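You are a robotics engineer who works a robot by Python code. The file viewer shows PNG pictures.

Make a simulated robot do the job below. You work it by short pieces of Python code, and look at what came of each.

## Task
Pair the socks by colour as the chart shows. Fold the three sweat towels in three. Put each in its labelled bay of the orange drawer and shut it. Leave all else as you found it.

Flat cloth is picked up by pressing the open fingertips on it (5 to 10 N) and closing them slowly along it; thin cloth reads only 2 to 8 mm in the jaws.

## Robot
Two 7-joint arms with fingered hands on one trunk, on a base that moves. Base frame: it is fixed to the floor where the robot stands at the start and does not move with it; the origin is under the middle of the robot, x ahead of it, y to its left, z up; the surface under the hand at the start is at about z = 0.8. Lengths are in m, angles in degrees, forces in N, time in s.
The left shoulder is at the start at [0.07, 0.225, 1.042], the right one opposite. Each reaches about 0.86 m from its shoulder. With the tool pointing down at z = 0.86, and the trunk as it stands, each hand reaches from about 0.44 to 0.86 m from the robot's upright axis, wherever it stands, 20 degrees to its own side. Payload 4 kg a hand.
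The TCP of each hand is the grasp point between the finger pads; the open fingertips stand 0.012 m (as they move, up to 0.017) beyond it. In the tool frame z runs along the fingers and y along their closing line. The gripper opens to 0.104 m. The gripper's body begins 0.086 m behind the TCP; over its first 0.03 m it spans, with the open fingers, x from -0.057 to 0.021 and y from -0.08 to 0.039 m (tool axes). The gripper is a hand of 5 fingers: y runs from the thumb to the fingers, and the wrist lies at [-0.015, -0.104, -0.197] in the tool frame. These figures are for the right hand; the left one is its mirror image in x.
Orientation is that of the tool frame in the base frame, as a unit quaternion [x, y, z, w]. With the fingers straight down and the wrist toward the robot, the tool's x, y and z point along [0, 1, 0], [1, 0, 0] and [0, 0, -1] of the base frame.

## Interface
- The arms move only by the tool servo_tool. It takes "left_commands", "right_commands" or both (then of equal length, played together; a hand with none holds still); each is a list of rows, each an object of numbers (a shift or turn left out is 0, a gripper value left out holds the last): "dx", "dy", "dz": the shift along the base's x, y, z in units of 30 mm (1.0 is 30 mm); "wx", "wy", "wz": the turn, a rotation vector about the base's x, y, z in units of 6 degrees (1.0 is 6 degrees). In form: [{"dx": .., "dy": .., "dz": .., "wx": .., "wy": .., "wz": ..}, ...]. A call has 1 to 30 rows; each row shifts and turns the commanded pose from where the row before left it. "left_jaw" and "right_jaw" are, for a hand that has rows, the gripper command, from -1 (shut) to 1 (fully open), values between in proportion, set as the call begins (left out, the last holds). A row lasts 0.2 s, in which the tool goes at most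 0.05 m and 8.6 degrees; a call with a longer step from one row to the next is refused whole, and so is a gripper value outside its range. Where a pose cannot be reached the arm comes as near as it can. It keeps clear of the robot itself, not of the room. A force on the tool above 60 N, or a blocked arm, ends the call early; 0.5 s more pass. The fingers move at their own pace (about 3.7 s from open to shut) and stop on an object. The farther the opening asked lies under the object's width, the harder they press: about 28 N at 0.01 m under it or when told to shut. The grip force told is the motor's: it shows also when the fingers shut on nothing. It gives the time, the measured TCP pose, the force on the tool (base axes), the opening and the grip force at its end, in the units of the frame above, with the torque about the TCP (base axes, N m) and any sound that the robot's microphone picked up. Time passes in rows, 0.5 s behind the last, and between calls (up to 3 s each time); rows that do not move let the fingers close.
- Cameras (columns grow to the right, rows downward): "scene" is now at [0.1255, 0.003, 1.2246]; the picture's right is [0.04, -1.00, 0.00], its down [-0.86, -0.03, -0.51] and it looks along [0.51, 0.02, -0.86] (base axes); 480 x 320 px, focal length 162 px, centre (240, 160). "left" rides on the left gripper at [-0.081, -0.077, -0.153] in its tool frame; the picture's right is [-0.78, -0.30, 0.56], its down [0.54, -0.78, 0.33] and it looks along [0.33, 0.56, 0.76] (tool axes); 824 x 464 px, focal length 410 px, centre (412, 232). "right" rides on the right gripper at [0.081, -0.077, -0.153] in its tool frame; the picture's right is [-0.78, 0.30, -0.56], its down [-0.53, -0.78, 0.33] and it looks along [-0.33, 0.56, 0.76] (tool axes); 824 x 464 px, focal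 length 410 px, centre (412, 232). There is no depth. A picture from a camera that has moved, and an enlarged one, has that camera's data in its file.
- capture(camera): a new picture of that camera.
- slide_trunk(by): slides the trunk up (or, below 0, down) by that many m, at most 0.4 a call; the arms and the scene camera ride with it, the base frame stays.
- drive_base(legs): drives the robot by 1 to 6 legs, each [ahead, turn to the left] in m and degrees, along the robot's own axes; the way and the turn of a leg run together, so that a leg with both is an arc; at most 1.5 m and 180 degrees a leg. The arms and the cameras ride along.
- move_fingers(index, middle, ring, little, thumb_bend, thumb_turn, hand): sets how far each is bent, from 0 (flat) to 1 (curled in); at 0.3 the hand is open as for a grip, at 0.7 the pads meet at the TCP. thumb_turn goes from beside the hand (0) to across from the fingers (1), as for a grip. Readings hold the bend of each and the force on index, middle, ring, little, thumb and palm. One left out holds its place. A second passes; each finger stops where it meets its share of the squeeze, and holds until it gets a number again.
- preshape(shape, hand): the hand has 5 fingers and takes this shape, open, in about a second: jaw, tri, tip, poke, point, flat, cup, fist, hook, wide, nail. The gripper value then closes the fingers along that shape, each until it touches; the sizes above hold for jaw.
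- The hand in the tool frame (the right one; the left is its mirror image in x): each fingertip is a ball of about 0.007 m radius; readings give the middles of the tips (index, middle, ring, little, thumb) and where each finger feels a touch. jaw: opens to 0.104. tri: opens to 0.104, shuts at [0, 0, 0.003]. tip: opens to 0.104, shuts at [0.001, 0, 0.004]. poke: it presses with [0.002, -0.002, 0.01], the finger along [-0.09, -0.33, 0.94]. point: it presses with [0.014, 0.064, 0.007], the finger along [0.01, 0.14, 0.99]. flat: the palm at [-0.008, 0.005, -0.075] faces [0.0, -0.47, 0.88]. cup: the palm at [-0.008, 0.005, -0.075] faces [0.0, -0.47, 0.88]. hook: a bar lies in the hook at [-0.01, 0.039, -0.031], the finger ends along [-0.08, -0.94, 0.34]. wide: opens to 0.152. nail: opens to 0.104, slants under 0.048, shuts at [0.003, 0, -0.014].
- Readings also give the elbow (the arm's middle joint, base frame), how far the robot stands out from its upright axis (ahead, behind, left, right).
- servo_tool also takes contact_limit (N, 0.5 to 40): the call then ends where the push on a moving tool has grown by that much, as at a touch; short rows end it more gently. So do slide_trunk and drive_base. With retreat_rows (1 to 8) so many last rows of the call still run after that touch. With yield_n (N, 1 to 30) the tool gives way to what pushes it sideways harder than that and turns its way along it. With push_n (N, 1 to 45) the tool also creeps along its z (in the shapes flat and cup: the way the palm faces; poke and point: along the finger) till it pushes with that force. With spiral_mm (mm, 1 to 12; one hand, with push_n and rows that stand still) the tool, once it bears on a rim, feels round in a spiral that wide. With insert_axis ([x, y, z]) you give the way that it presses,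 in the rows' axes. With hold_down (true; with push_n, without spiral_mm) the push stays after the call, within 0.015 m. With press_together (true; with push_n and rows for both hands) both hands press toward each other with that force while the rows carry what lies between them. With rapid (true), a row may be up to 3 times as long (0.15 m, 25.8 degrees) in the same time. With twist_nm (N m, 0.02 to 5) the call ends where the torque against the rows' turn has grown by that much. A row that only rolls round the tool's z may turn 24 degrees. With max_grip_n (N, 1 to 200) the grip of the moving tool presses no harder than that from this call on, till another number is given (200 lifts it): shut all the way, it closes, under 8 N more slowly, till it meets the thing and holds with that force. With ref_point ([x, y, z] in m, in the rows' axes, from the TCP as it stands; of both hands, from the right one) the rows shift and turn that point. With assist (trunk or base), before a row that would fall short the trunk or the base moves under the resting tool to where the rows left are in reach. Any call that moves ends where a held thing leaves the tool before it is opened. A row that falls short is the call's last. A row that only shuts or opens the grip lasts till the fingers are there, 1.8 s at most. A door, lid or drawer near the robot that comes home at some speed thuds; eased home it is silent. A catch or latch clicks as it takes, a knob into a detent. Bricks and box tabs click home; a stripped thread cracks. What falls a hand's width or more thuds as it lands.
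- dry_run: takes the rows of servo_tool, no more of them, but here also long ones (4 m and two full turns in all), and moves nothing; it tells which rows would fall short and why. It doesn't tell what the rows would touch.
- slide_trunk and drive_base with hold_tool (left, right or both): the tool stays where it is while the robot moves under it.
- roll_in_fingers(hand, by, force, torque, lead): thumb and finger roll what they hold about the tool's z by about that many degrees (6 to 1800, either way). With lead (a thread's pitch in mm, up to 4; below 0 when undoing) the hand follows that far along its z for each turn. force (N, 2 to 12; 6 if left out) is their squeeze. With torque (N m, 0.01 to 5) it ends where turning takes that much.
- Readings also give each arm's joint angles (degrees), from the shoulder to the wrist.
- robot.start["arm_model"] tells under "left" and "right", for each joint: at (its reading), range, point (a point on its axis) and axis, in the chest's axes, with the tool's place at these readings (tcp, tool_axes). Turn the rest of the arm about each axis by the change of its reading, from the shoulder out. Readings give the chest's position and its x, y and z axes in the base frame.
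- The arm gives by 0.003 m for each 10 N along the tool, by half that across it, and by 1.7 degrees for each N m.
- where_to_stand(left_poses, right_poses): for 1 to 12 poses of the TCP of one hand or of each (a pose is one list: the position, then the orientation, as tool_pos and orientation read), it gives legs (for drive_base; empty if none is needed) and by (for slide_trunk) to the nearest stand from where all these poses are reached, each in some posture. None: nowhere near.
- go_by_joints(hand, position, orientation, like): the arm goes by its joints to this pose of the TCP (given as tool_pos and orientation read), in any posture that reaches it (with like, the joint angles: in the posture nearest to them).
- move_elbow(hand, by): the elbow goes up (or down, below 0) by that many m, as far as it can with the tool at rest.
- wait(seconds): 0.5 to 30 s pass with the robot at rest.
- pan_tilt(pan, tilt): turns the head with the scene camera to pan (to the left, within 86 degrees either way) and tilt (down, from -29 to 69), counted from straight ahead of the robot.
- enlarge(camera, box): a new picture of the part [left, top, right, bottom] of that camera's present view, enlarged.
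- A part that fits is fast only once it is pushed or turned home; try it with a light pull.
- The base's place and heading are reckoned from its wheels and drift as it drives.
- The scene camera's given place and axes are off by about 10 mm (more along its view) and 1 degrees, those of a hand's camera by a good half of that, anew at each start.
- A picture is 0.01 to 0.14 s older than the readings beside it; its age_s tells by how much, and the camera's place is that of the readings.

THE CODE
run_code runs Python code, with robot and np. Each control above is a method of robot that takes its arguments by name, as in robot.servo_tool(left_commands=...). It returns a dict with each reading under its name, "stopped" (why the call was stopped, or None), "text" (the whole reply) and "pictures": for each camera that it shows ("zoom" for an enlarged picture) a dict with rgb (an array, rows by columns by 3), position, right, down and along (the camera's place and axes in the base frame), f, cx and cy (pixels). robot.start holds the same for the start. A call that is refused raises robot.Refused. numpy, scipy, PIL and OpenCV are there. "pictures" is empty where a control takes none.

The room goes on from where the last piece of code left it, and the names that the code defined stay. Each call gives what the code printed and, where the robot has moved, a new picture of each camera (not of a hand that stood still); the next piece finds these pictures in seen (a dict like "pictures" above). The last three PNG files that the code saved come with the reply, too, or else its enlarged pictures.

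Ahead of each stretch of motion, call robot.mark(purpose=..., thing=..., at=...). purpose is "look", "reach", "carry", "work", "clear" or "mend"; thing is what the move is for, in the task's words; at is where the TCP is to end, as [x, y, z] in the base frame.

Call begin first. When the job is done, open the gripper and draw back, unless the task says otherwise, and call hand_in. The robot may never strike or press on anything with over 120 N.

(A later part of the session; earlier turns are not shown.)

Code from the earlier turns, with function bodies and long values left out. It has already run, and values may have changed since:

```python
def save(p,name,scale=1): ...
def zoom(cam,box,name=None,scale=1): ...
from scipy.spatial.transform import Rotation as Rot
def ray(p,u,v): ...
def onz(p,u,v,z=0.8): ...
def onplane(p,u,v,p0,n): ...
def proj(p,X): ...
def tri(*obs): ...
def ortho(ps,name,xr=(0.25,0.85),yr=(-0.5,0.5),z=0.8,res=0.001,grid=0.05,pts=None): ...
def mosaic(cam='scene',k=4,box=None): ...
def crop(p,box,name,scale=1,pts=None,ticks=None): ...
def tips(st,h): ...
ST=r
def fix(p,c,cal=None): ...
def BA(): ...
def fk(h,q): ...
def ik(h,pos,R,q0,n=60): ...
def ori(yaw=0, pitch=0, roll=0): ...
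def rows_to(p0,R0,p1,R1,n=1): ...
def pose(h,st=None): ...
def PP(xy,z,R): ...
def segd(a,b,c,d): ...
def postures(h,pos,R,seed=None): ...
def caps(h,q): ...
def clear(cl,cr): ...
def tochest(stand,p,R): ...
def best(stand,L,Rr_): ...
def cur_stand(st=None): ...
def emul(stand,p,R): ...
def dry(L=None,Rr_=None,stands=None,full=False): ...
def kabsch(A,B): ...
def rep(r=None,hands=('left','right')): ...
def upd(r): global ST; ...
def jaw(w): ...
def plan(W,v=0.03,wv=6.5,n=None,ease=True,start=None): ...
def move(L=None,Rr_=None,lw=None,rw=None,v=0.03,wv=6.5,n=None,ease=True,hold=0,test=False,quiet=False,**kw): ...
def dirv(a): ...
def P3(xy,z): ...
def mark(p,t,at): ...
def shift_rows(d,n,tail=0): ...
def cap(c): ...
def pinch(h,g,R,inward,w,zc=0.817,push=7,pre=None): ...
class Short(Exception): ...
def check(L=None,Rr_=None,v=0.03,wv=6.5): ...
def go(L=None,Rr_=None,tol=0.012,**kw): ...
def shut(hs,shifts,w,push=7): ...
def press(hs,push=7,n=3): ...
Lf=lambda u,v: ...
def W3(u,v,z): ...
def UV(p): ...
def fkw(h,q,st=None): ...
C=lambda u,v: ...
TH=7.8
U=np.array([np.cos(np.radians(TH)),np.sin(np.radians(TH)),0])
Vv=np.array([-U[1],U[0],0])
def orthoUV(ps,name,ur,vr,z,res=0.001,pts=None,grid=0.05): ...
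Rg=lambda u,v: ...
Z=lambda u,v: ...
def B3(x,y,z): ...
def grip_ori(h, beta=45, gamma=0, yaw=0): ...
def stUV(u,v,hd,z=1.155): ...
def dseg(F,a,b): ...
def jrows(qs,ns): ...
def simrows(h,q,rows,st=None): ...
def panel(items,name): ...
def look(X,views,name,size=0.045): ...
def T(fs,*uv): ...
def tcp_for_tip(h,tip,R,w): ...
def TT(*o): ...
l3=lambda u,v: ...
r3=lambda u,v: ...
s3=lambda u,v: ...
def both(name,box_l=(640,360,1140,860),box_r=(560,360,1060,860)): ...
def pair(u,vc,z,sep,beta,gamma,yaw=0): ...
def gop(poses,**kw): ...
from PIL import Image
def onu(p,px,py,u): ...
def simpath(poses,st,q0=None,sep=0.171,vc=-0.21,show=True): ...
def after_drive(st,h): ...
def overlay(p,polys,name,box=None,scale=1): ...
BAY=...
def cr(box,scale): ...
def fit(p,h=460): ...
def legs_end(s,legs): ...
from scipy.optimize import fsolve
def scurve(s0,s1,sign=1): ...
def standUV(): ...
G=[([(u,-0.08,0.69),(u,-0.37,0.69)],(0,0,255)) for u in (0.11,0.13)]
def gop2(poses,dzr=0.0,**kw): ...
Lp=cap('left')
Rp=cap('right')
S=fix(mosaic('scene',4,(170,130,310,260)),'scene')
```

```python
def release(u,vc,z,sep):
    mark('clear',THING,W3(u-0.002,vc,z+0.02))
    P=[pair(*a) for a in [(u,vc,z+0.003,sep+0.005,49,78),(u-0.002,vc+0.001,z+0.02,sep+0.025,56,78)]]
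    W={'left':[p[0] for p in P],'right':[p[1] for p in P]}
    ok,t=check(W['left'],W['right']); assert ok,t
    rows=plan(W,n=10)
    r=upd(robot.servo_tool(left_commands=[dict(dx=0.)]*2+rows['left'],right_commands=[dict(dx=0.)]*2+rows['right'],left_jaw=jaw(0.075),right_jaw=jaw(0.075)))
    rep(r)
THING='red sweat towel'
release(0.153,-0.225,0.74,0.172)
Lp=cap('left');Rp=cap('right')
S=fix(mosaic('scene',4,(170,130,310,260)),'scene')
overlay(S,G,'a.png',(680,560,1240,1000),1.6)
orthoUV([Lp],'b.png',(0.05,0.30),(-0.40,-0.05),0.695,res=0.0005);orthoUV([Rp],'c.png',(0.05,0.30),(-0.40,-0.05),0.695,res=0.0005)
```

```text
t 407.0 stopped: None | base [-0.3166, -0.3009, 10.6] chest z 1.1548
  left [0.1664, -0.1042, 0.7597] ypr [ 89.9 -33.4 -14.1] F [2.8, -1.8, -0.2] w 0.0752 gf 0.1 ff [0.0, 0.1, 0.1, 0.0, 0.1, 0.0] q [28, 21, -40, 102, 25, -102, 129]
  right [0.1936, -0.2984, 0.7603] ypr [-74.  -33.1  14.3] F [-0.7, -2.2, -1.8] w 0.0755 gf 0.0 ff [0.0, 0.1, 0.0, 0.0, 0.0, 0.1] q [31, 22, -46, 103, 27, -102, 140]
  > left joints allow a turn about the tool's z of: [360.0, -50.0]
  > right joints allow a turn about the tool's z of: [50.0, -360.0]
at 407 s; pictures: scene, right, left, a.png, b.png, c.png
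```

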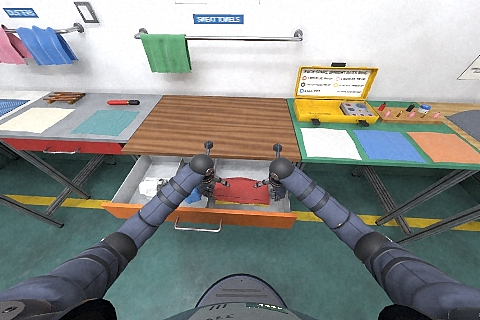

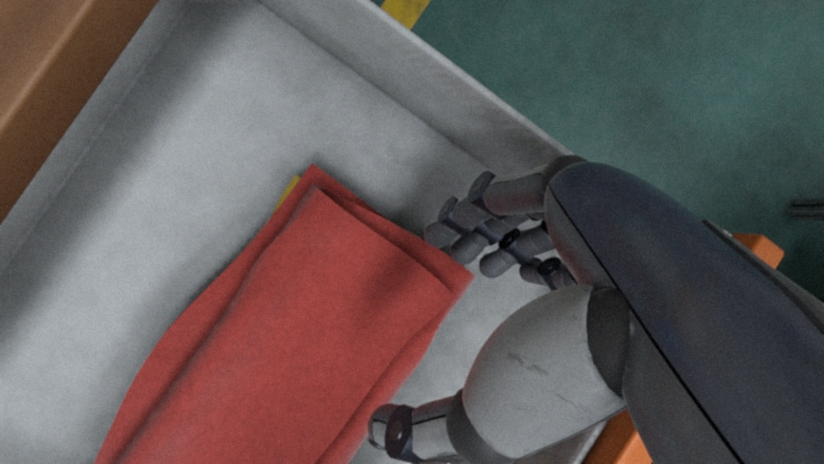

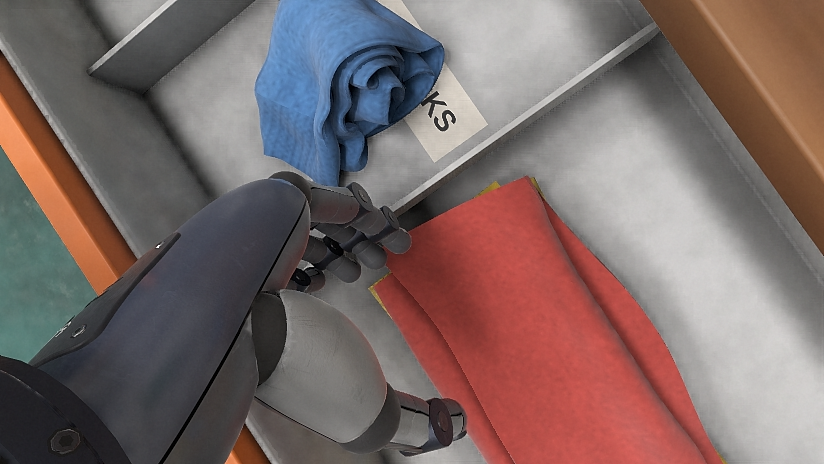

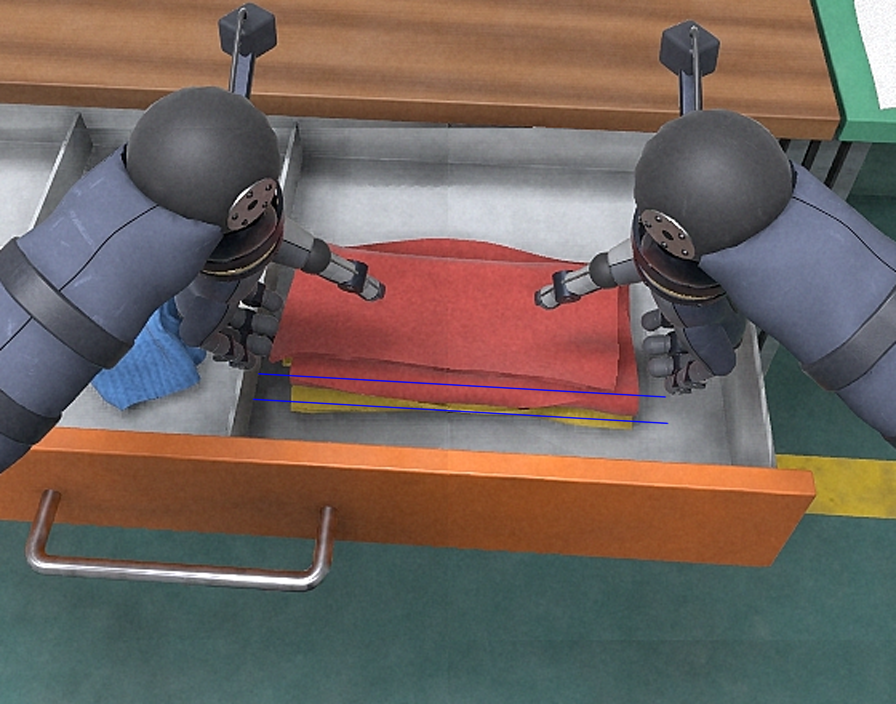

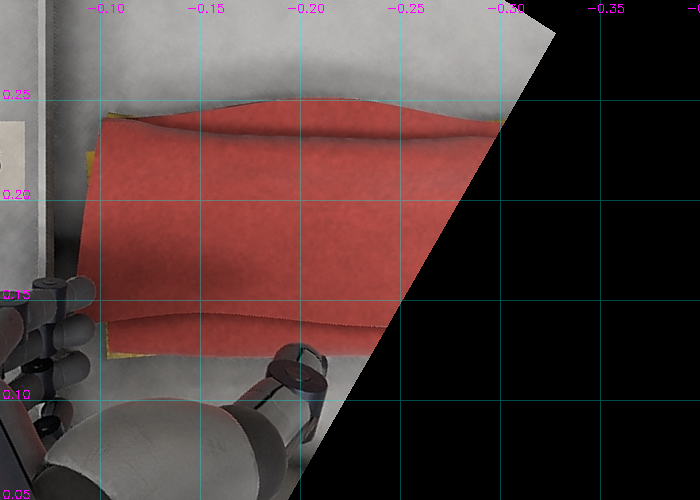

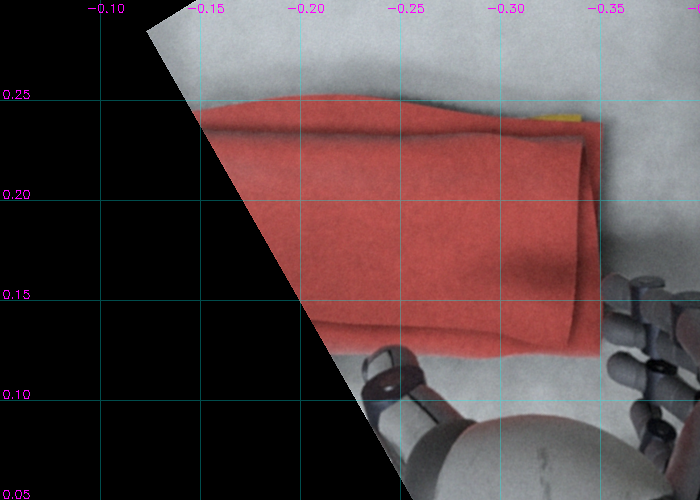

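```python
cs=cr((680,560),1.6)
a=fix(zoom('left',(330,190,450,310)),'left')
Image.fromarray(a['rgb']).save('a.png')
print('R far',TT((Rp,314,186),(S,*cs(617,268))),'R hem',TT((Rp,452,293),(S,*cs(616,389))),'R near',TT((Rp,473,277),(S,*cs(638,413))))
print('L hem on z',[UV(onz(S,*cs(271,360),z)).round(3) for z in (0.70,0.72)])
print([UV(t).round(3).tolist() for t in tips(ST,'left')])
for z in (0.70,0.72): print(proj(a,onz(S,*cs(271,360),z)))
```

```text
R far ([0.2305, -0.3403, 0.6993], [0.0006, 0.0006]) R hem ([0.129, -0.334, 0.6988], [0.0004, 0.0004]) R near ([0.119, -0.3499, 0.6847], [0.0011, 0.0011])
L hem on z [array([ 0.136, -0.09 ,  0.7  ]), array([ 0.125, -0.094,  0.72 ])]
[[0.163, -0.091, 0.734], [0.146, -0.091, 0.73], [0.129, -0.088, 0.729], [0.112, -0.084, 0.738], [0.146, -0.166, 0.782]]
[347.195  265.3286]
[274.3564 345.0251]
at 407 s; pictures: a.png
```

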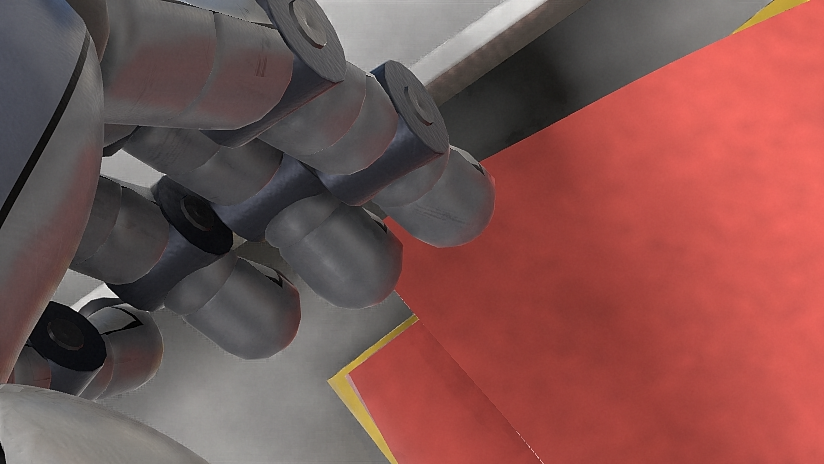

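```python
Zg=fix(zoom('scene',(120,20,220,87)),'scene'); Image.fromarray(Zg['rgb']).resize((960,640),Image.LANCZOS).save('a.png')
def three(s0,s1,d1,d3,sign=1):
    f=lambda x:(legs_end(s0,[[sign*d1,x[1]],[x[0],0],[sign*d3,s1[2]-s0[2]-x[1]]])-s1)[:2]
    x=fsolve(f,[sign*0.2,50.]); return [[sign*d1,round(float(x[1]),2)],[round(float(x[0]),4),0],[sign*d3,round(float(s1[2]-s0[2]-x[1]),2)]]
print(standUV(),three(standUV(),(-0.035,0.135,6),0.10,0.10),scurve(standUV(),(-0.035,0.135,6)))
Q0={h:np.array(ST[h+'_joint angles'],float) for h in ('left','right')}
st=stUV(-0.035,0.135,6)
simpath([(0.50,0.2,0.97,0.3,50,30),(0.675,0.226,1.015,0.315,48,4),(0.755,0.226,1.012,0.22,48,4),(0.76,0.226,1.012,0.172,48,4),(0.62,0.215,1.085,0.172,45,14),(0.54,0.205,1.145,0.172,43,23),(0.49,0.195,1.175,0.172,42,29,5)],st,Q0);
```

```text
[-0.3545 -0.2551  2.8   ] [[0.1, 58.29], [0.3271, 0], [0.1, -55.09]] [[0.2818, 94.16], [0.2818, -90.96]]
[0.5, 0.2, 0.97, 0.3, 50.0, 30.0] [21, 39, -26, 130, 16, -73, 128] e0.001 0 | [28, 39, -43, 137, 0, -90, 148] e0.003 1
[0.675, 0.226, 1.015, 0.315, 48.0, 4.0] [34, 28, -27, 92, 6, -29, 121] e0.005 1 | [38, 31, -44, 102, -22, -52, 154] e0.009 1
[0.755, 0.226, 1.012, 0.22, 48.0, 4.0] [46, 15, -30, 70, 1, -23, 119] e0.004 2 | [48, 19, -46, 79, -25, -44, 155] e0.012 2
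[0.76, 0.226, 1.012, 0.172, 48.0, 4.0] [46, 11, -29, 69, -3, -24, 119] e0.002 2 | [49, 15, -47, 75, -27, -44, 156] e0.012 2
[0.62, 0.215, 1.085, 0.172, 45.0, 14.0] [41, 24, -29, 110, 13, -61, 118] e0.001 2 | [47, 26, -45, 115, -3, -76, 141] e0.012 2
[0.54, 0.205, 1.145, 0.172, 43.0, 23.0] [49, 26, -26, 124, 26, -88, 121] e0.006 2 | [54, 25, -38, 129, 14, -101, 138] e0.017 2
[0.49, 0.195, 1.175, 0.172, 42.0, 29.0, 5.0] [57, 22, -26, 132, 29, -110, 129] e0.006 3 | [59, 24, -30, 133, 30, -111, 136] e0.013 2
at 407 s; pictures: a.png
```

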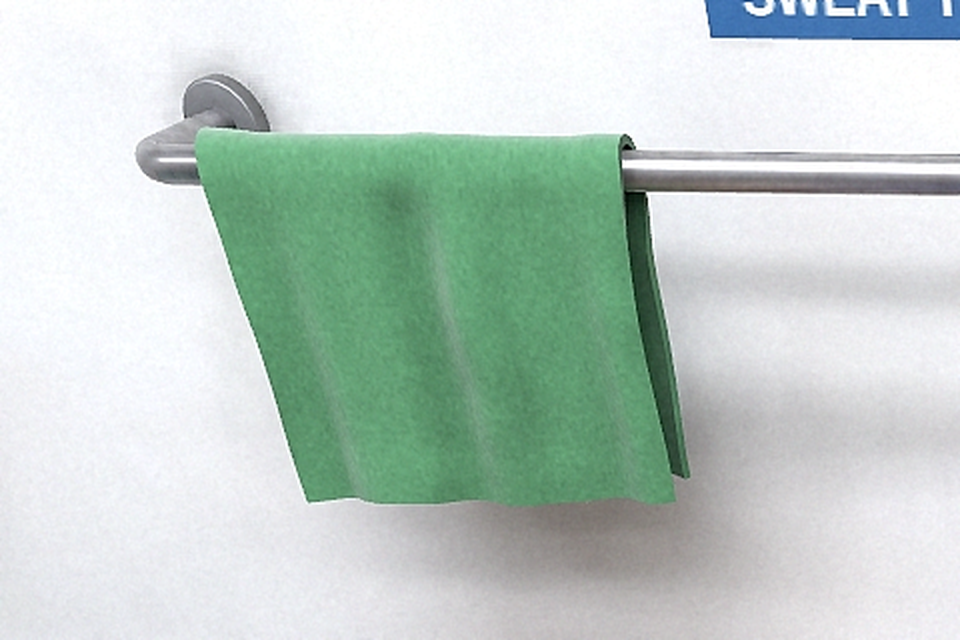

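```python
k=np.asarray(Zg['rgb']).shape[1]/960
print([onu(Zg,x*k,y*k,0.773).round(3) for x,y in [(308,502),(676,502)]])
stG=stUV(-0.035,0.135,6)
pre=pair(0.675,0.226,1.015,0.315,48,4)
mark('reach','green sweat towel',W3(0.675,0.226,1.015))
A=pair(0.15,-0.225,0.85,0.205,53,66); B=pair(0.225,-0.22,0.96,0.26,50,34)
r=go([A[0],B[0],emul(stG,*pre[0])],[A[1],B[1],emul(stG,*pre[1])],lw=0.06,rw=0.06,v=0.035)
r=upd(robot.drive_base(legs=three(standUV(),(-0.035,0.135,6),0.10,0.10))); rep(r); print(standUV(),[UV(pose(h)[0]).round(3) for h in ('left','right')])
```

```text
[array([0.773, 0.35 , 0.991]), array([0.773, 0.116, 0.996])]
t 410.5 stopped: None | base [-0.3166, -0.3009, 10.6] chest z 1.1556
  left [0.3715, 0.0044, 1.0157] ypr [ 52.5  -2.7 -87.5] F [0.7, -1.3, 2.9] w 0.0596 gf 0.0 ff [0.0, 0.1, 0.1, 0.1, 0.0, 0.0] q [35, 28, -28, 91, 5, -28, 124]
  right [0.3959, -0.3104, 1.0147] ypr [-43.5  -2.6  87.1] F [-1.1, -0.7, -2.1] w 0.0605 gf 0.1 ff [0.0, 0.0, 0.0, 0.0, 0.0, 0.0] q [35, 28, -40, 102, -21, -50, 150]
  > left joints allow a turn about the tool's z of: [130.0, -160.0]
  > right joints allow a turn about the tool's z of: [150.0, -50.0]
t 417.7 stopped: None | base [-0.0516, 0.1348, 14.5] chest z 1.1555
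  left [0.6148, 0.486, 1.0147] ypr [ 56.5  -2.8 -87.3] F [1.0, -0.9, 3.3] w 0.0596 gf 0.0 ff [0.0, 0.0, 0.0, 0.0, 0.1, 0.0] q [35, 28, -28, 91, 5, -28, 123]
  right [0.6613, 0.1735, 1.0146] ypr [-39.7  -2.7  87.1] F [-1.3, -1.0, -3.3] w 0.0605 gf 0.1 ff [0.1, 0.0, 0.0, 0.0, 0.0, 0.0] q [35, 28, -40, 101, -21, -50, 150]
[-0.0328  0.1406  6.7   ] [array([0.675, 0.398, 1.015]), array([0.679, 0.082, 1.015])]
at 418 s; pictures: scene, right, left
```

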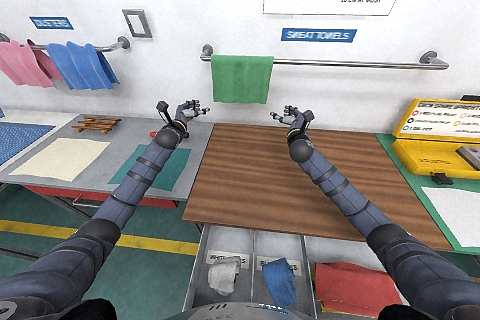

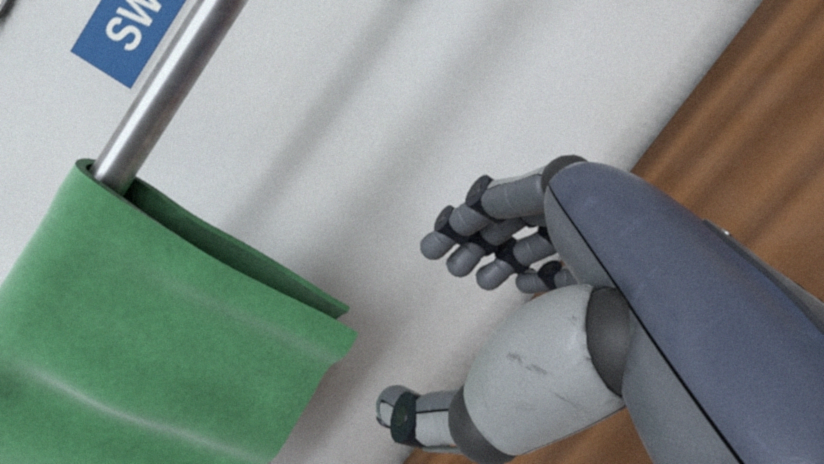

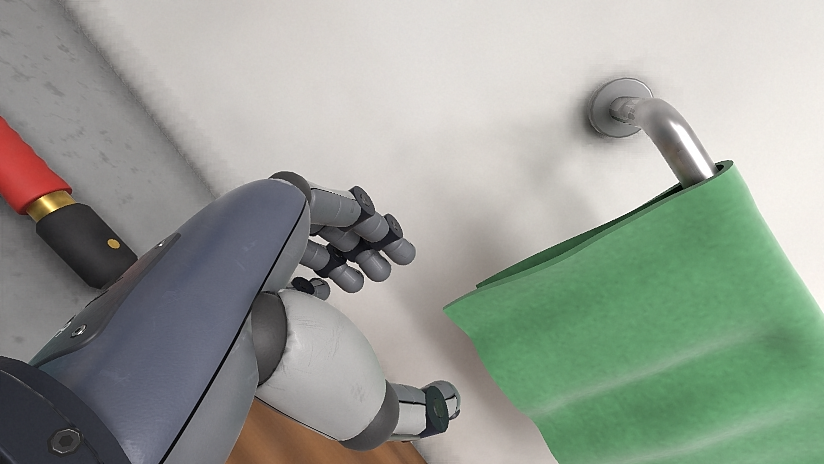

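```python
S=fix(mosaic('scene',4,(120,30,330,130)),'scene')
Lp=fix(mosaic('left',4,(420,140,760,400)),'left'); Rp=fix(mosaic('right',4,(60,140,420,400)),'right')
XL=W3(0.78,0.355,1.0); XR=W3(0.78,0.12,1.0)
fL=look(XL,[Lp,S],'a.png',0.04); fR=look(XR,[Rp,S],'b.png',0.04)
```

```text
at 418 s; pictures: a.png, b.png
```

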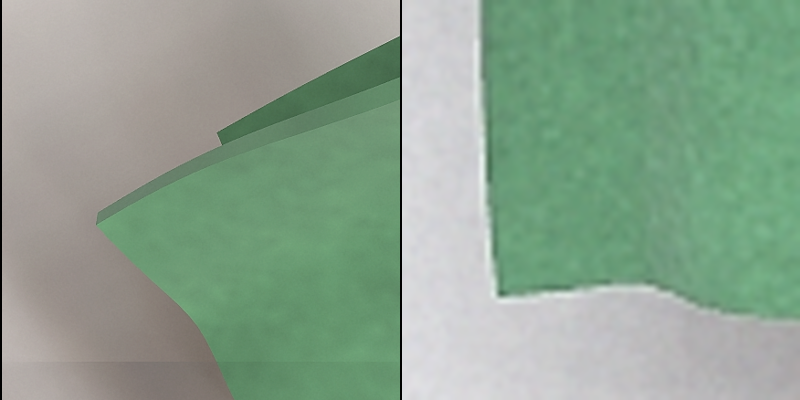

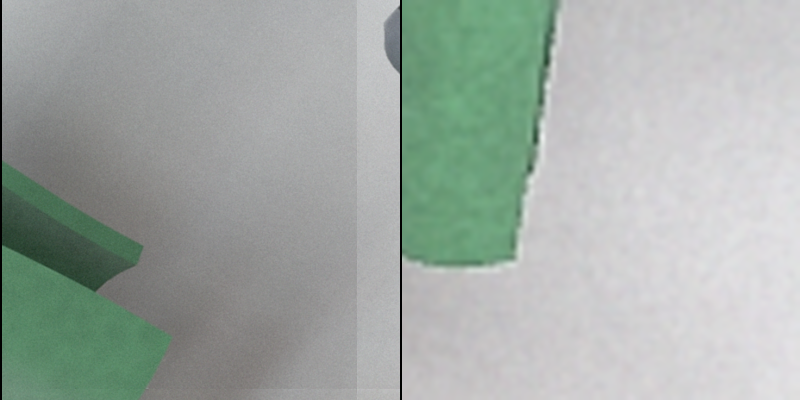

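```python
print('FL',T(fL,(97,225),(498,296)),'FR',T(fR,(171,339),(517,261)))
for u in (0.79,0.80,0.81): print(u,'BL',onu(*fL[0](217,133),u).round(4),'BR',onu(*fR[0](137,264),u).round(4))
S=fix(mosaic('scene',4,(120,100,480,320)),'scene')
overlay(S,BAY+[([(0.3,0.385,0.801),(0.87,0.385,0.801),(0.87,-0.485,0.801),(0.3,-0.485,0.801)],(255,0,255))],'a.png',(660,440,1920,1280),1)
```

```text
FL ([0.751, 0.3702, 0.9934], [0.0009, 0.0009]) FR ([0.7539, 0.137, 1.0002], [0.0006, 0.0006])
0.79 BL [0.79   0.3624 1.0075] BR [0.79   0.1418 0.9987]
0.8 BL [0.8    0.3594 1.0038] BR [0.8    0.1457 0.9945]
0.81 BL [0.81   0.3565 1.0001] BR [0.81   0.1497 0.9902]
at 418 s; pictures: a.png
```

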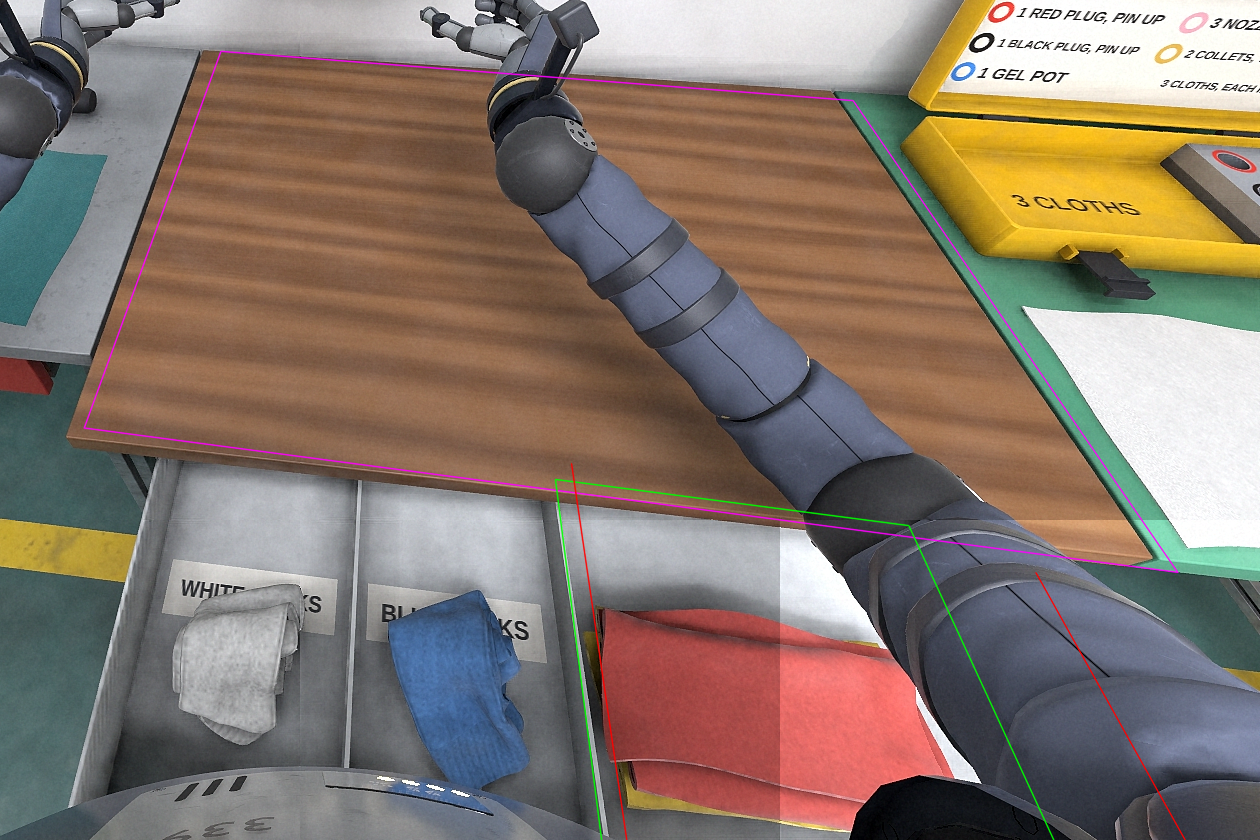

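```python
RL=grip_ori('left',48,4,1); RR=grip_ori('right',48,4,1)
tL=tcp_for_tip('left',W3(0.767,0.388,1.014),RL,0.06); tR=tcp_for_tip('right',W3(0.770,0.119,1.021),RR,0.06)
print(UV(tL),UV(tR))
mark('reach','green sweat towel',(tL+tR)/2)
r=go([(tL-U*0.03+Vv*0.015,RL),(tL,RL)],[(tR-U*0.03-Vv*0.015,RR),(tR,RR)],v=0.018)
Lp2=fix(mosaic('left',4,(330,170,620,400)),'left'); Rp2=fix(mosaic('right',4,(230,130,500,400)),'right')
Image.fromarray(Lp2['rgb'][700:1500,1300:2400]).save('a.png');Image.fromarray(Rp2['rgb'][700:1500,900:2000]).save('b.png')
```

```text
[0.739  0.3623 1.01  ] [0.7411 0.1437 1.017 ]
t 420.2 stopped: None | base [-0.0517, 0.1348, 14.5] chest z 1.155
  left [0.6826, 0.4596, 1.0095] ypr [ 57.   -2.4 -86.9] F [1.7, -1.6, 3.2] w 0.0596 gf 0.0 ff [0.0, 0.0, 0.0, 0.1, 0.0, 0.1] q [43, 17, -30, 74, 1, -24, 120]
  right [0.7151, 0.2427, 1.0171] ypr [-39.1  -2.7  87. ] F [-1.5, -1.4, -3.2] w 0.0605 gf 0.1 ff [0.0, 0.0, 0.0, 0.0, 0.1, 0.1] q [45, 15, -41, 82, -25, -44, 150]
  > left joints allow a turn about the tool's z of: [80.0, -120.0]
  > right joints allow a turn about the tool's z of: [180.0, -40.0]
at 420 s; pictures: scene, right, left, a.png, b.png
```

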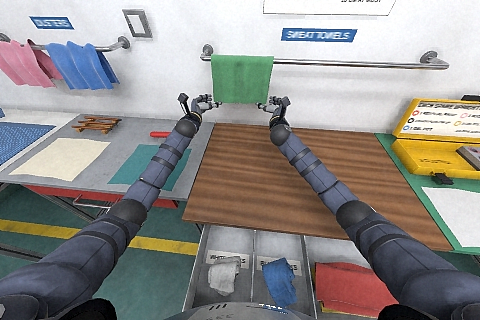

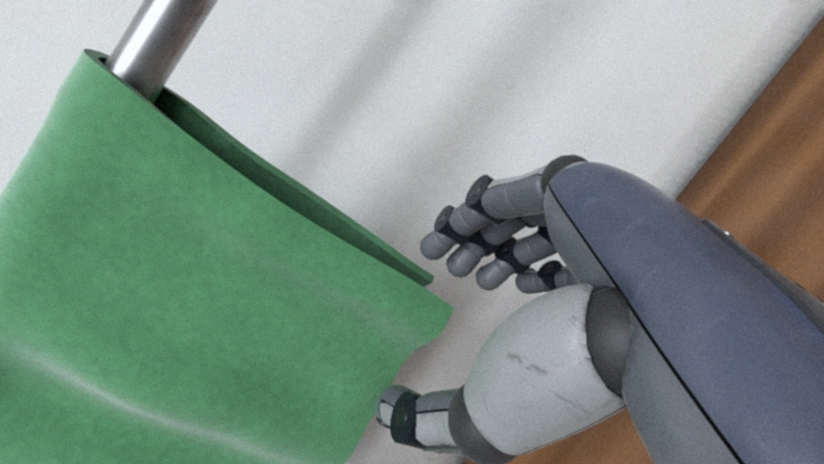

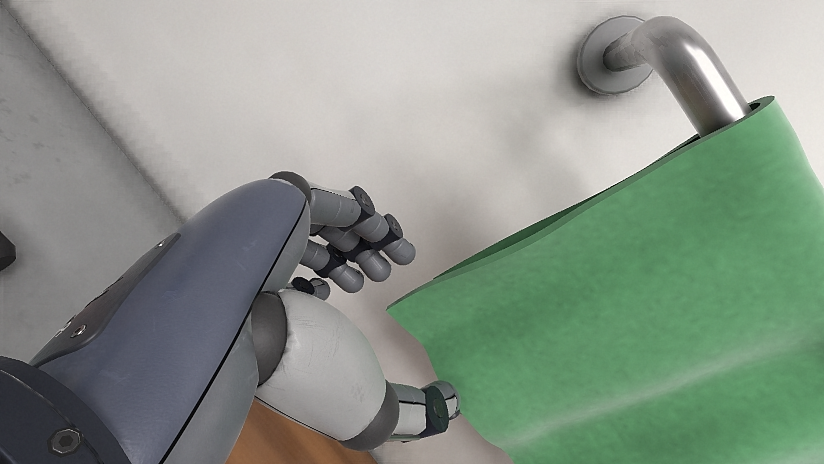

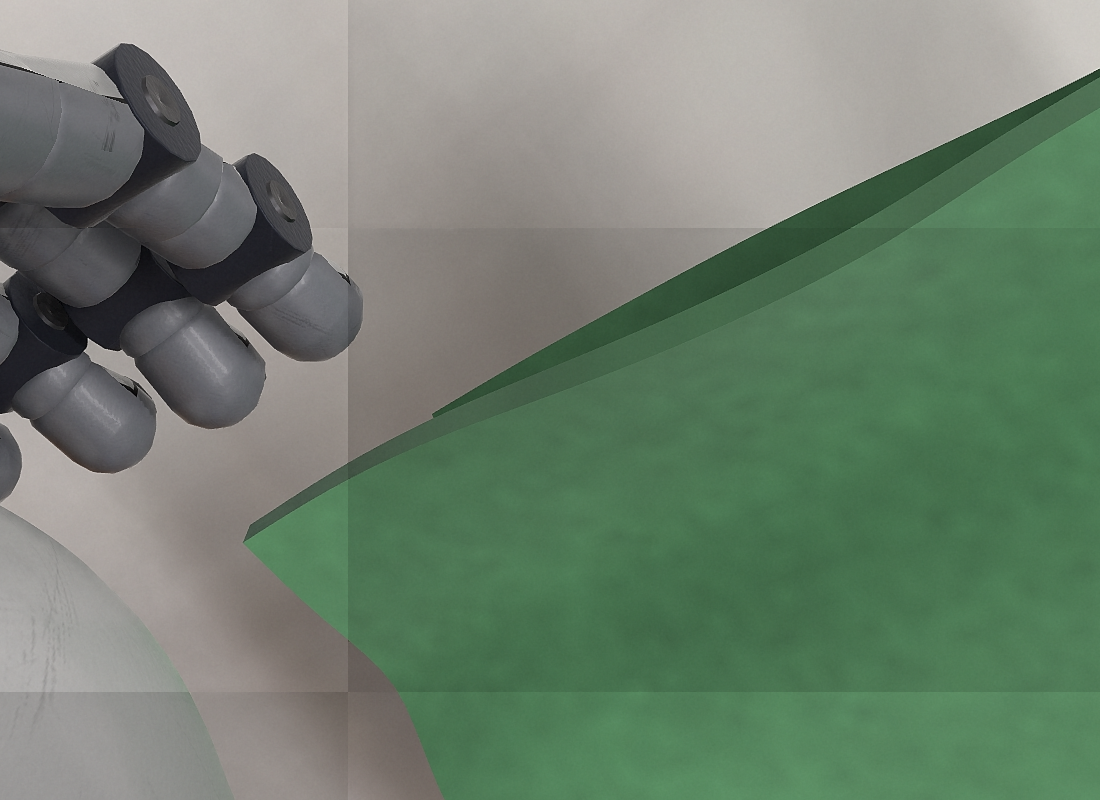

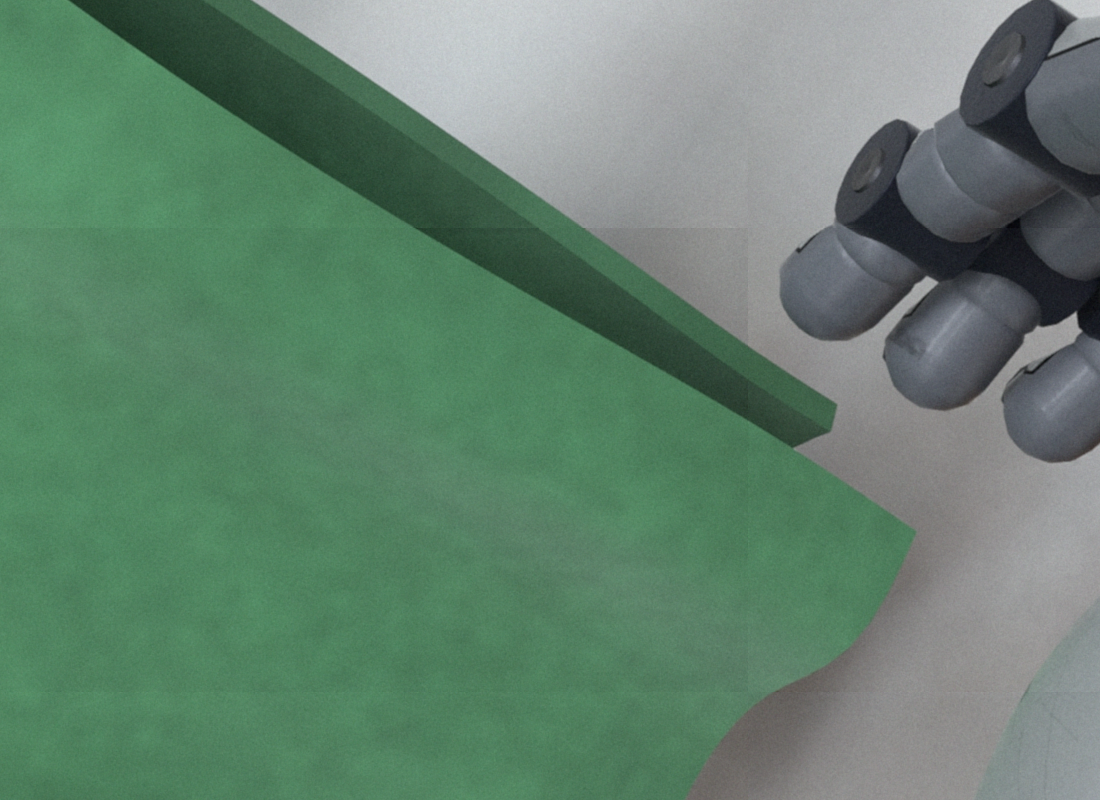

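```python
print('FL',TT(fL[0](97,225),(Lp2,1300+243,700+543)),TT(fL[0](97,225),fL[1](498,296),(Lp2,1300+243,700+543)))
print('FR',TT(fR[0](171,339),(Rp2,900+916,700+533)),TT(fR[0](171,339),fR[1](517,261),(Rp2,900+916,700+533)))
print('BR',TT(fR[0](137,264),(Rp2,900+831,700+431)),'BL',TT(fL[0](217,133),(Lp2,1300+432,700+413)))
for h,p in (('left',Lp2),('right',Rp2)):
    t=tips(ST,h); print(h,[UV(a).round(3).tolist() for a in t])
```

```text
FL ([0.7508, 0.3697, 0.9922], [0.0004, 0.0004]) ([0.7499, 0.37, 0.9935], [0.0006, 0.0014, 0.0009])
FR ([0.7554, 0.1379, 0.9987], [0.0001, 0.0001]) ([0.7534, 0.1371, 1.0003], [0.0005, 0.0007, 0.0005])
BR ([0.7797, 0.1379, 1.0028], [0.0003, 0.0003]) BL ([0.782, 0.3646, 1.0102], [0.0002, 0.0002])
left [[0.766, 0.388, 1.013], [0.765, 0.388, 0.997], [0.762, 0.392, 0.981], [0.751, 0.399, 0.967], [0.716, 0.333, 1.012]]
right [[0.77, 0.119, 1.021], [0.768, 0.12, 1.004], [0.765, 0.117, 0.987], [0.756, 0.106, 0.975], [0.718, 0.173, 1.02]]
at 420 s; pictures: none, as the robot has not moved
```

```python
gL=tcp_for_tip('left',W3(0.768,0.356,1.014),RL,0.06); gR=tcp_for_tip('right',W3(0.771,0.151,1.021),RR,0.06)
mark('reach','green sweat towel',(gL+gR)/2)
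r=go([(gL,RL)],[(gR,RR)],n=5,ease=False,quiet=True)
r=move([(gL+Vv*0.008,RL)],[(gR-Vv*0.008,RR)],lw=0,rw=0,n=11,ease=False,hold=3)
print([UV(pose(h)[0]).round(3) for h in ('left','right')])
```

```text
t 427.6 stopped: None | base [-0.0517, 0.1348, 14.5] chest z 1.1558
  left [0.6881, 0.4353, 1.0101] ypr [ 57.1  -2.8 -87.2] F [0.6, -1.0, 2.8] w 0.0 gf 28.4 ff [0.0, 0.1, 0.0, 0.0, 0.0, 0.0] q [44, 14, -30, 74, -4, -26, 124]
  right [0.7124, 0.2672, 1.0165] ypr [-39.2  -2.8  87. ] F [-1.5, -1.2, -2.9] w 0.0 gf 28.2 ff [0.0, 0.0, 0.1, 0.1, 0.1, 0.0] q [46, 12, -42, 79, -27, -45, 151]
  > left joints allow a turn about the tool's z of: [90.0, -130.0]
  > right joints allow a turn about the tool's z of: [180.0, -40.0]
[array([0.741, 0.338, 1.01 ]), array([0.742, 0.168, 1.016])]
at 428 s; pictures: scene, right, left
```

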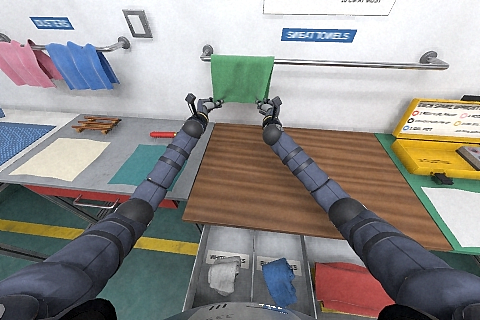

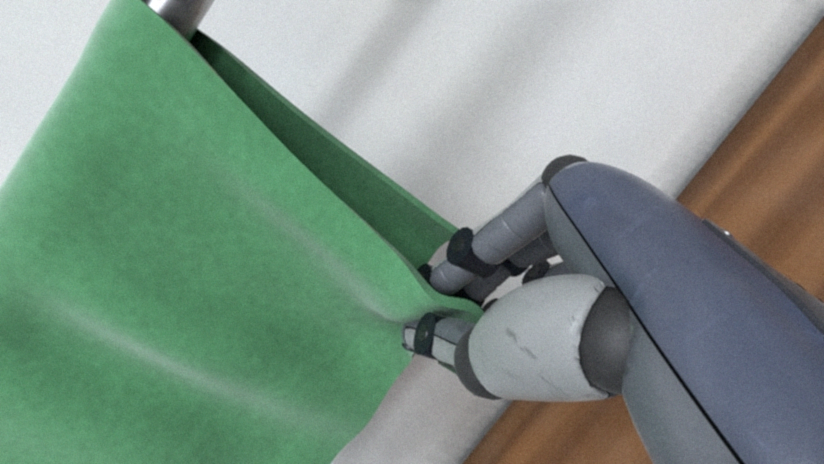

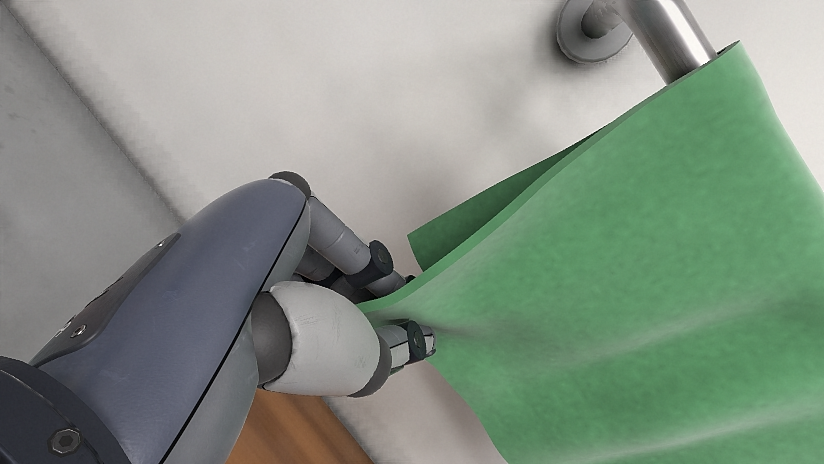

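```python
THING='green sweat towel'
mark('carry',THING,W3(0.49,0.215,1.175))
r=gop([(0.685,0.25,1.037,0.171,47,8,1),(0.61,0.24,1.087,0.171,45,14,2),(0.535,0.227,1.146,0.171,43,23,4),(0.49,0.212,1.175,0.171,41,29,5)],v=0.02)
```

```text
t 431.7 stopped: None | base [-0.0517, 0.1348, 14.5] chest z 1.1553
  left [0.4377, 0.3594, 1.1751] ypr [ 57.6 -21.7 -70. ] F [1.4, -0.2, 2.1] w 0.0 gf 27.9 ff [0.0, 0.0, 0.1, 0.0, 0.0, 0.1] q [58, 25, -26, 132, 34, -106, 133]
  right [0.4754, 0.1921, 1.1755] ypr [-32.3 -21.3  69.9] F [-1.0, -2.2, -1.2] w 0.0 gf 27.7 ff [0.1, 0.1, 0.0, 0.0, 0.1, 0.0] q [58, 19, -28, 133, 26, -113, 133]
  > left joints allow a turn about the tool's z of: [360.0, -40.0]
  > right joints allow a turn about the tool's z of: [30.0, -360.0]
at 432 s; pictures: scene, right, left
```

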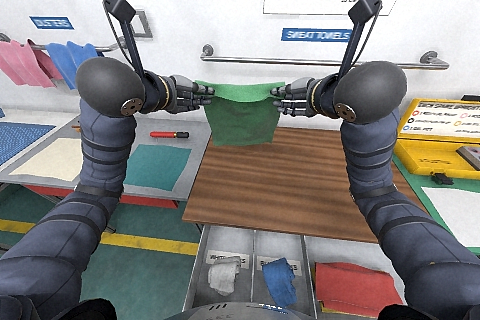

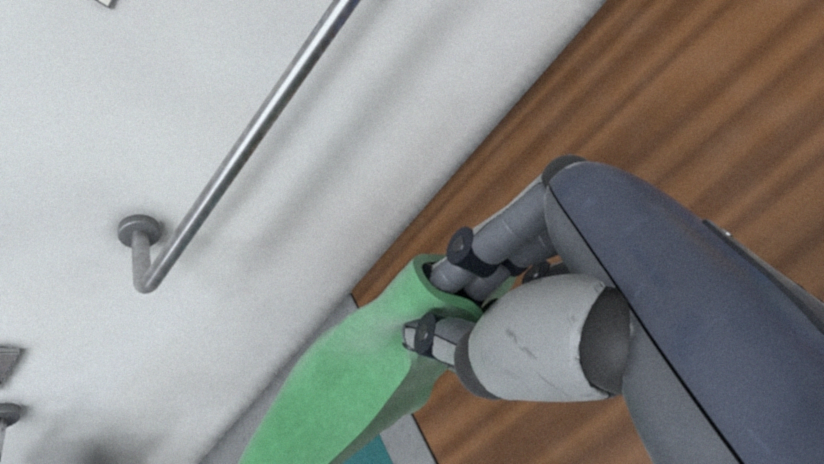

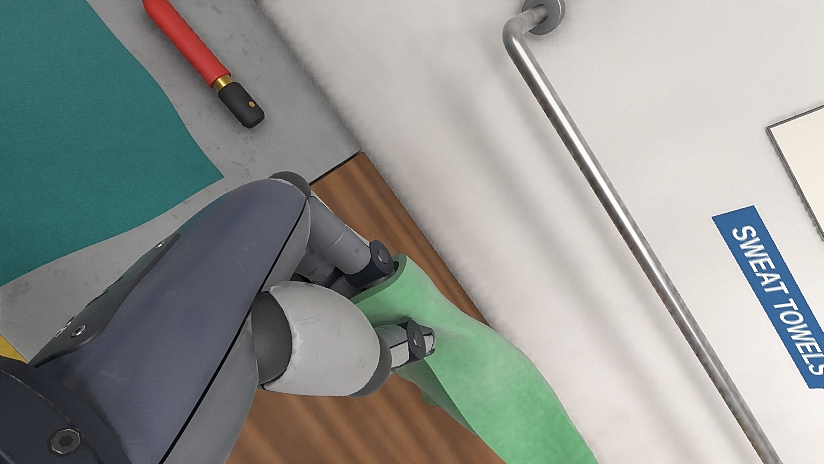

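```python
legs=three(standUV(),(-0.345,-0.125,-5),0.10,0.11,-1); print(legs)
assert legs[1][0]<0 and 20<legs[0][1]<60
mark('carry',THING,W3(0.18,-0.17,1.175))
r=upd(robot.drive_base(legs=legs)); print(r['stopped'],standUV(),[UV(pose(h)[0]).round(3) for h in ('left','right')])
S=fix(mosaic('scene',4,(100,60,360,260)),'scene')
overlay(S,BAY+[([(0.3,0.385,0.801),(0.87,0.385,0.801),(0.87,-0.485,0.801),(0.3,-0.485,0.801)],(255,0,255))],'a.png',(400,260,1440,1060))
```

```text
[[-0.1, 46.29], [-0.2183, 0], [-0.11, -57.99]]
None [-0.3458 -0.1301 -2.5   ] [array([ 0.19 , -0.063,  1.175]), array([ 0.178, -0.234,  1.175])]
at 440 s; pictures: scene, right, left, a.png
```

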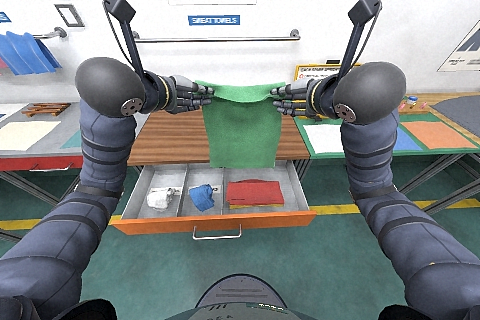

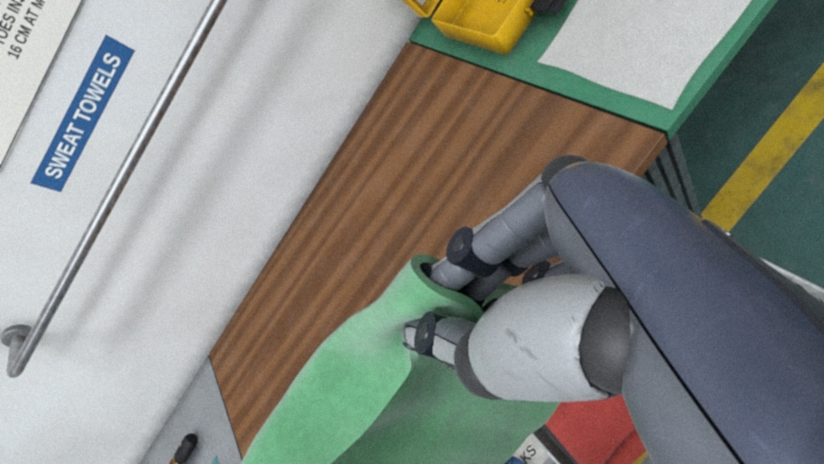

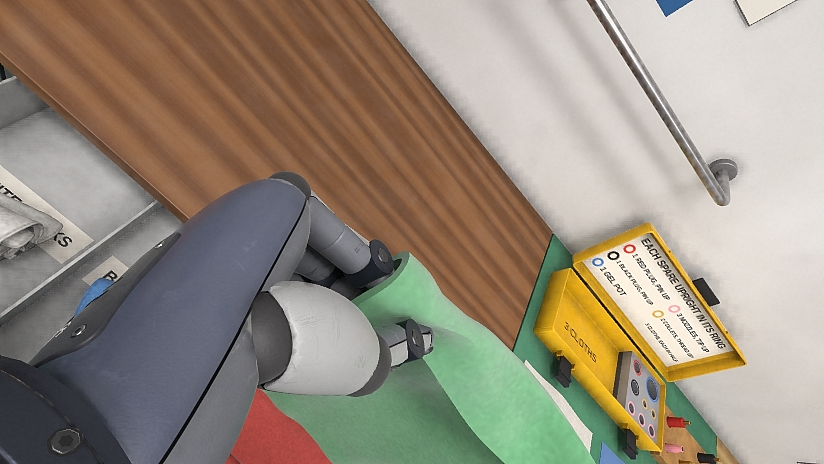

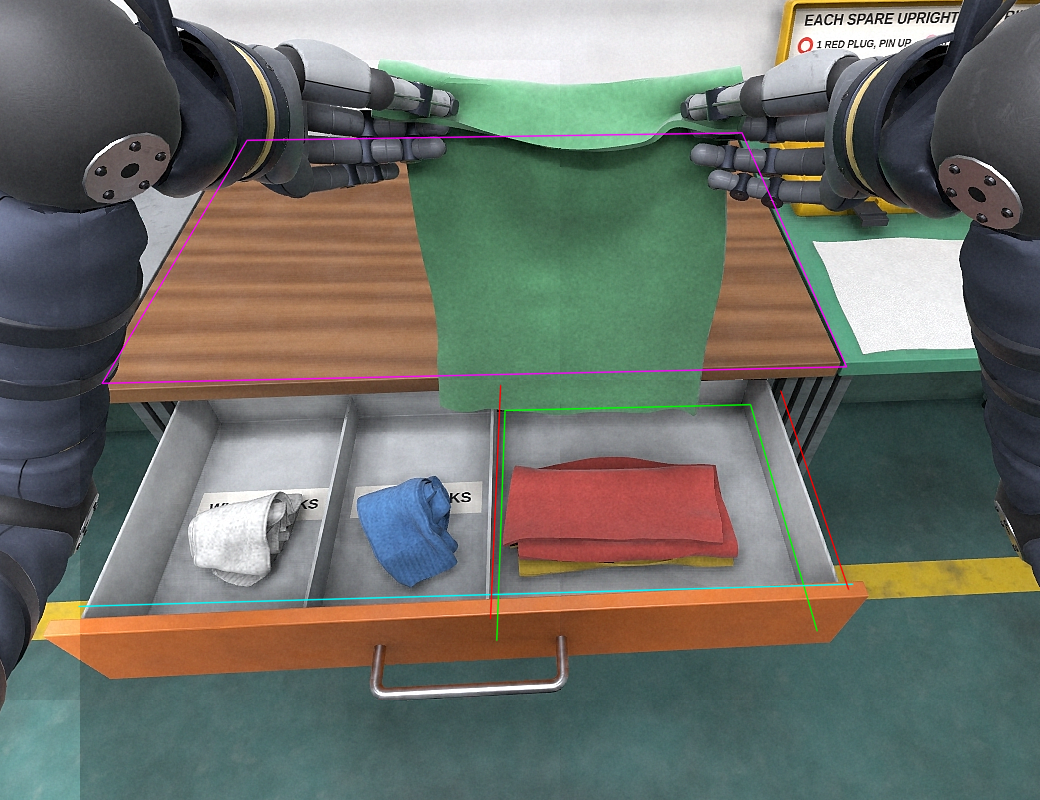

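```python
c=cr((400,260),1)
obs=[((715,465),(0.2305,-0.3403,0.6993)),((723,541),(0.129,-0.334,0.699)),((738,556),(0.119,-0.350,0.685)),((503,545),(0.136,-0.09,0.70)),((519,575),(0.116,-0.104,0.668)),((733,566),(0.117,-0.349,0.668)),((841,364),(0.30,-0.485,0.801))]
lines=[((200,616),(0.045,0.772)),((800,584),(0.045,0.772)),((150,388),(0.30,0.801)),((780,367),(0.30,0.801))]
from scipy.optimize import least_squares
def refit(S,obs,lines,c):
    X=[(onz(S,*c(*a),b[2]),np.array(b)) for a,b in obs]; Y=[(onz(S,*c(*a),b[1]),b[0]) for a,b in lines]
    def res(x):
        Q=Rot.from_euler('z',-x[2],degrees=True); o=np.array([x[0],x[1],0])
        return np.r_[np.concatenate([(Q.apply(p-o)-t)[:2] for p,t in X]),[Q.apply(p-o)[0]-u for p,u in Y]]
    s=least_squares(res,[0,0,7.8],x_scale=[0.01,0.01,1]); print(s.x,np.round(s.fun,4)); return s.x
def setframe(x):
    global TH,U,Vv,ORG
    TH=float(x[2]); ORG=np.array([x[0],x[1],0.]); U=np.array([np.cos(np.radians(TH)),np.sin(np.radians(TH)),0]); Vv=np.array([-U[1],U[0],0])
def W3(u,v,z): return ORG+U*u+Vv*v+np.array([0,0,z],float)
def UV(p):
    d=np.asarray(p,float)-ORG; return np.array([d@U,d@Vv,d[2]])
def onu(p,px,py,u):
    o,d=ray(p,px,py); return UV(o+d*(u-UV(o)[0])/(d@U))
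def orthoUV(ps,name,ur,vr,z,res=0.001,grid=0.05):
    if isinstance(ps,dict): ps=[ps]
    Q=Rot.from_euler('z',-TH,degrees=True); qs=[]
    for p in ps:
        q=dict(p)
        for k in ('right','down','along'): q[k]=Q.apply(np.array(p[k],float))
        q['position']=UV(p['position']); qs.append(q)
    return ortho(qs,name,xr=ur,yr=vr,z=z,res=res,pts=None,grid=grid)
setframe(refit(S,obs,lines,c))
overlay(S,BAY+[([(0.3,0.385,0.801),(0.87,0.385,0.801),(0.87,-0.485,0.801),(0.3,-0.485,0.801)],(255,0,255))],'a.png',(400,260,1440,1060))
print(standUV())
Q0={h:np.array(ST[h+'_joint angles'],float) for h in ('left','right')}
vc=-0.224;sep=0.171
simpath([(0.225,-0.2,1.11,sep,40,35),(0.24,vc,1.02,sep,41,45),(0.10,vc,0.885,sep,41,53),(0.25,vc,0.765,sep,46,75),(0.15,vc,0.76,sep,46,78),(0.15,vc,0.78,sep+0.025,56,78)],cur_stand(),Q0);
```

```text
[-0.0059  0.0053  8.7923] [ 0.0026 -0.0043  0.002   0.0016  0.      0.0005  0.0012  0.0041  0.0001  0.0019 -0.0016  0.0026  0.0006 -0.0065 -0.0046 -0.0002  0.0008 -0.0008]
[-0.3429 -0.1302 -3.4923]
[0.225, -0.2, 1.11, 0.171, 40.0, 35.0] [54, 19, -36, 124, 23, -104, 138] e0.002 1 | [47, 26, -19, 123, 36, -97, 121] e0.005 0
[0.24, -0.224, 1.02, 0.171, 41.0, 45.0] [48, 17, -40, 116, 22, -100, 140] e0.003 1 | [39, 28, -19, 116, 38, -93, 118] e0.003 1
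[0.1, -0.224, 0.885, 0.171, 41.0, 53.0] [25, 23, -51, 133, 10, -100, 151] e0.005 2 | [6, 36, -15, 136, 33, -86, 123] e0.005 1
[0.25, -0.224, 0.765, 0.171, 46.0, 75.0] [39, 12, -45, 82, 29, -89, 135] e0.008 2 | [34, 20, -29, 83, 34, -89, 112] e0.001 1
[0.15, -0.224, 0.76, 0.171, 46.0, 78.0] [29, 16, -47, 102, 27, -97, 144] e0.004 1 | [21, 27, -27, 104, 35, -96, 119] e0.007 1
[0.15, -0.224, 0.78, 0.196, 56.0, 78.0] [34, 14, -50, 102, 24, -109, 147] e0.003 1 | [25, 27, -31, 107, 28, -105, 123] e0.010 2
at 440 s; pictures: a.png
```

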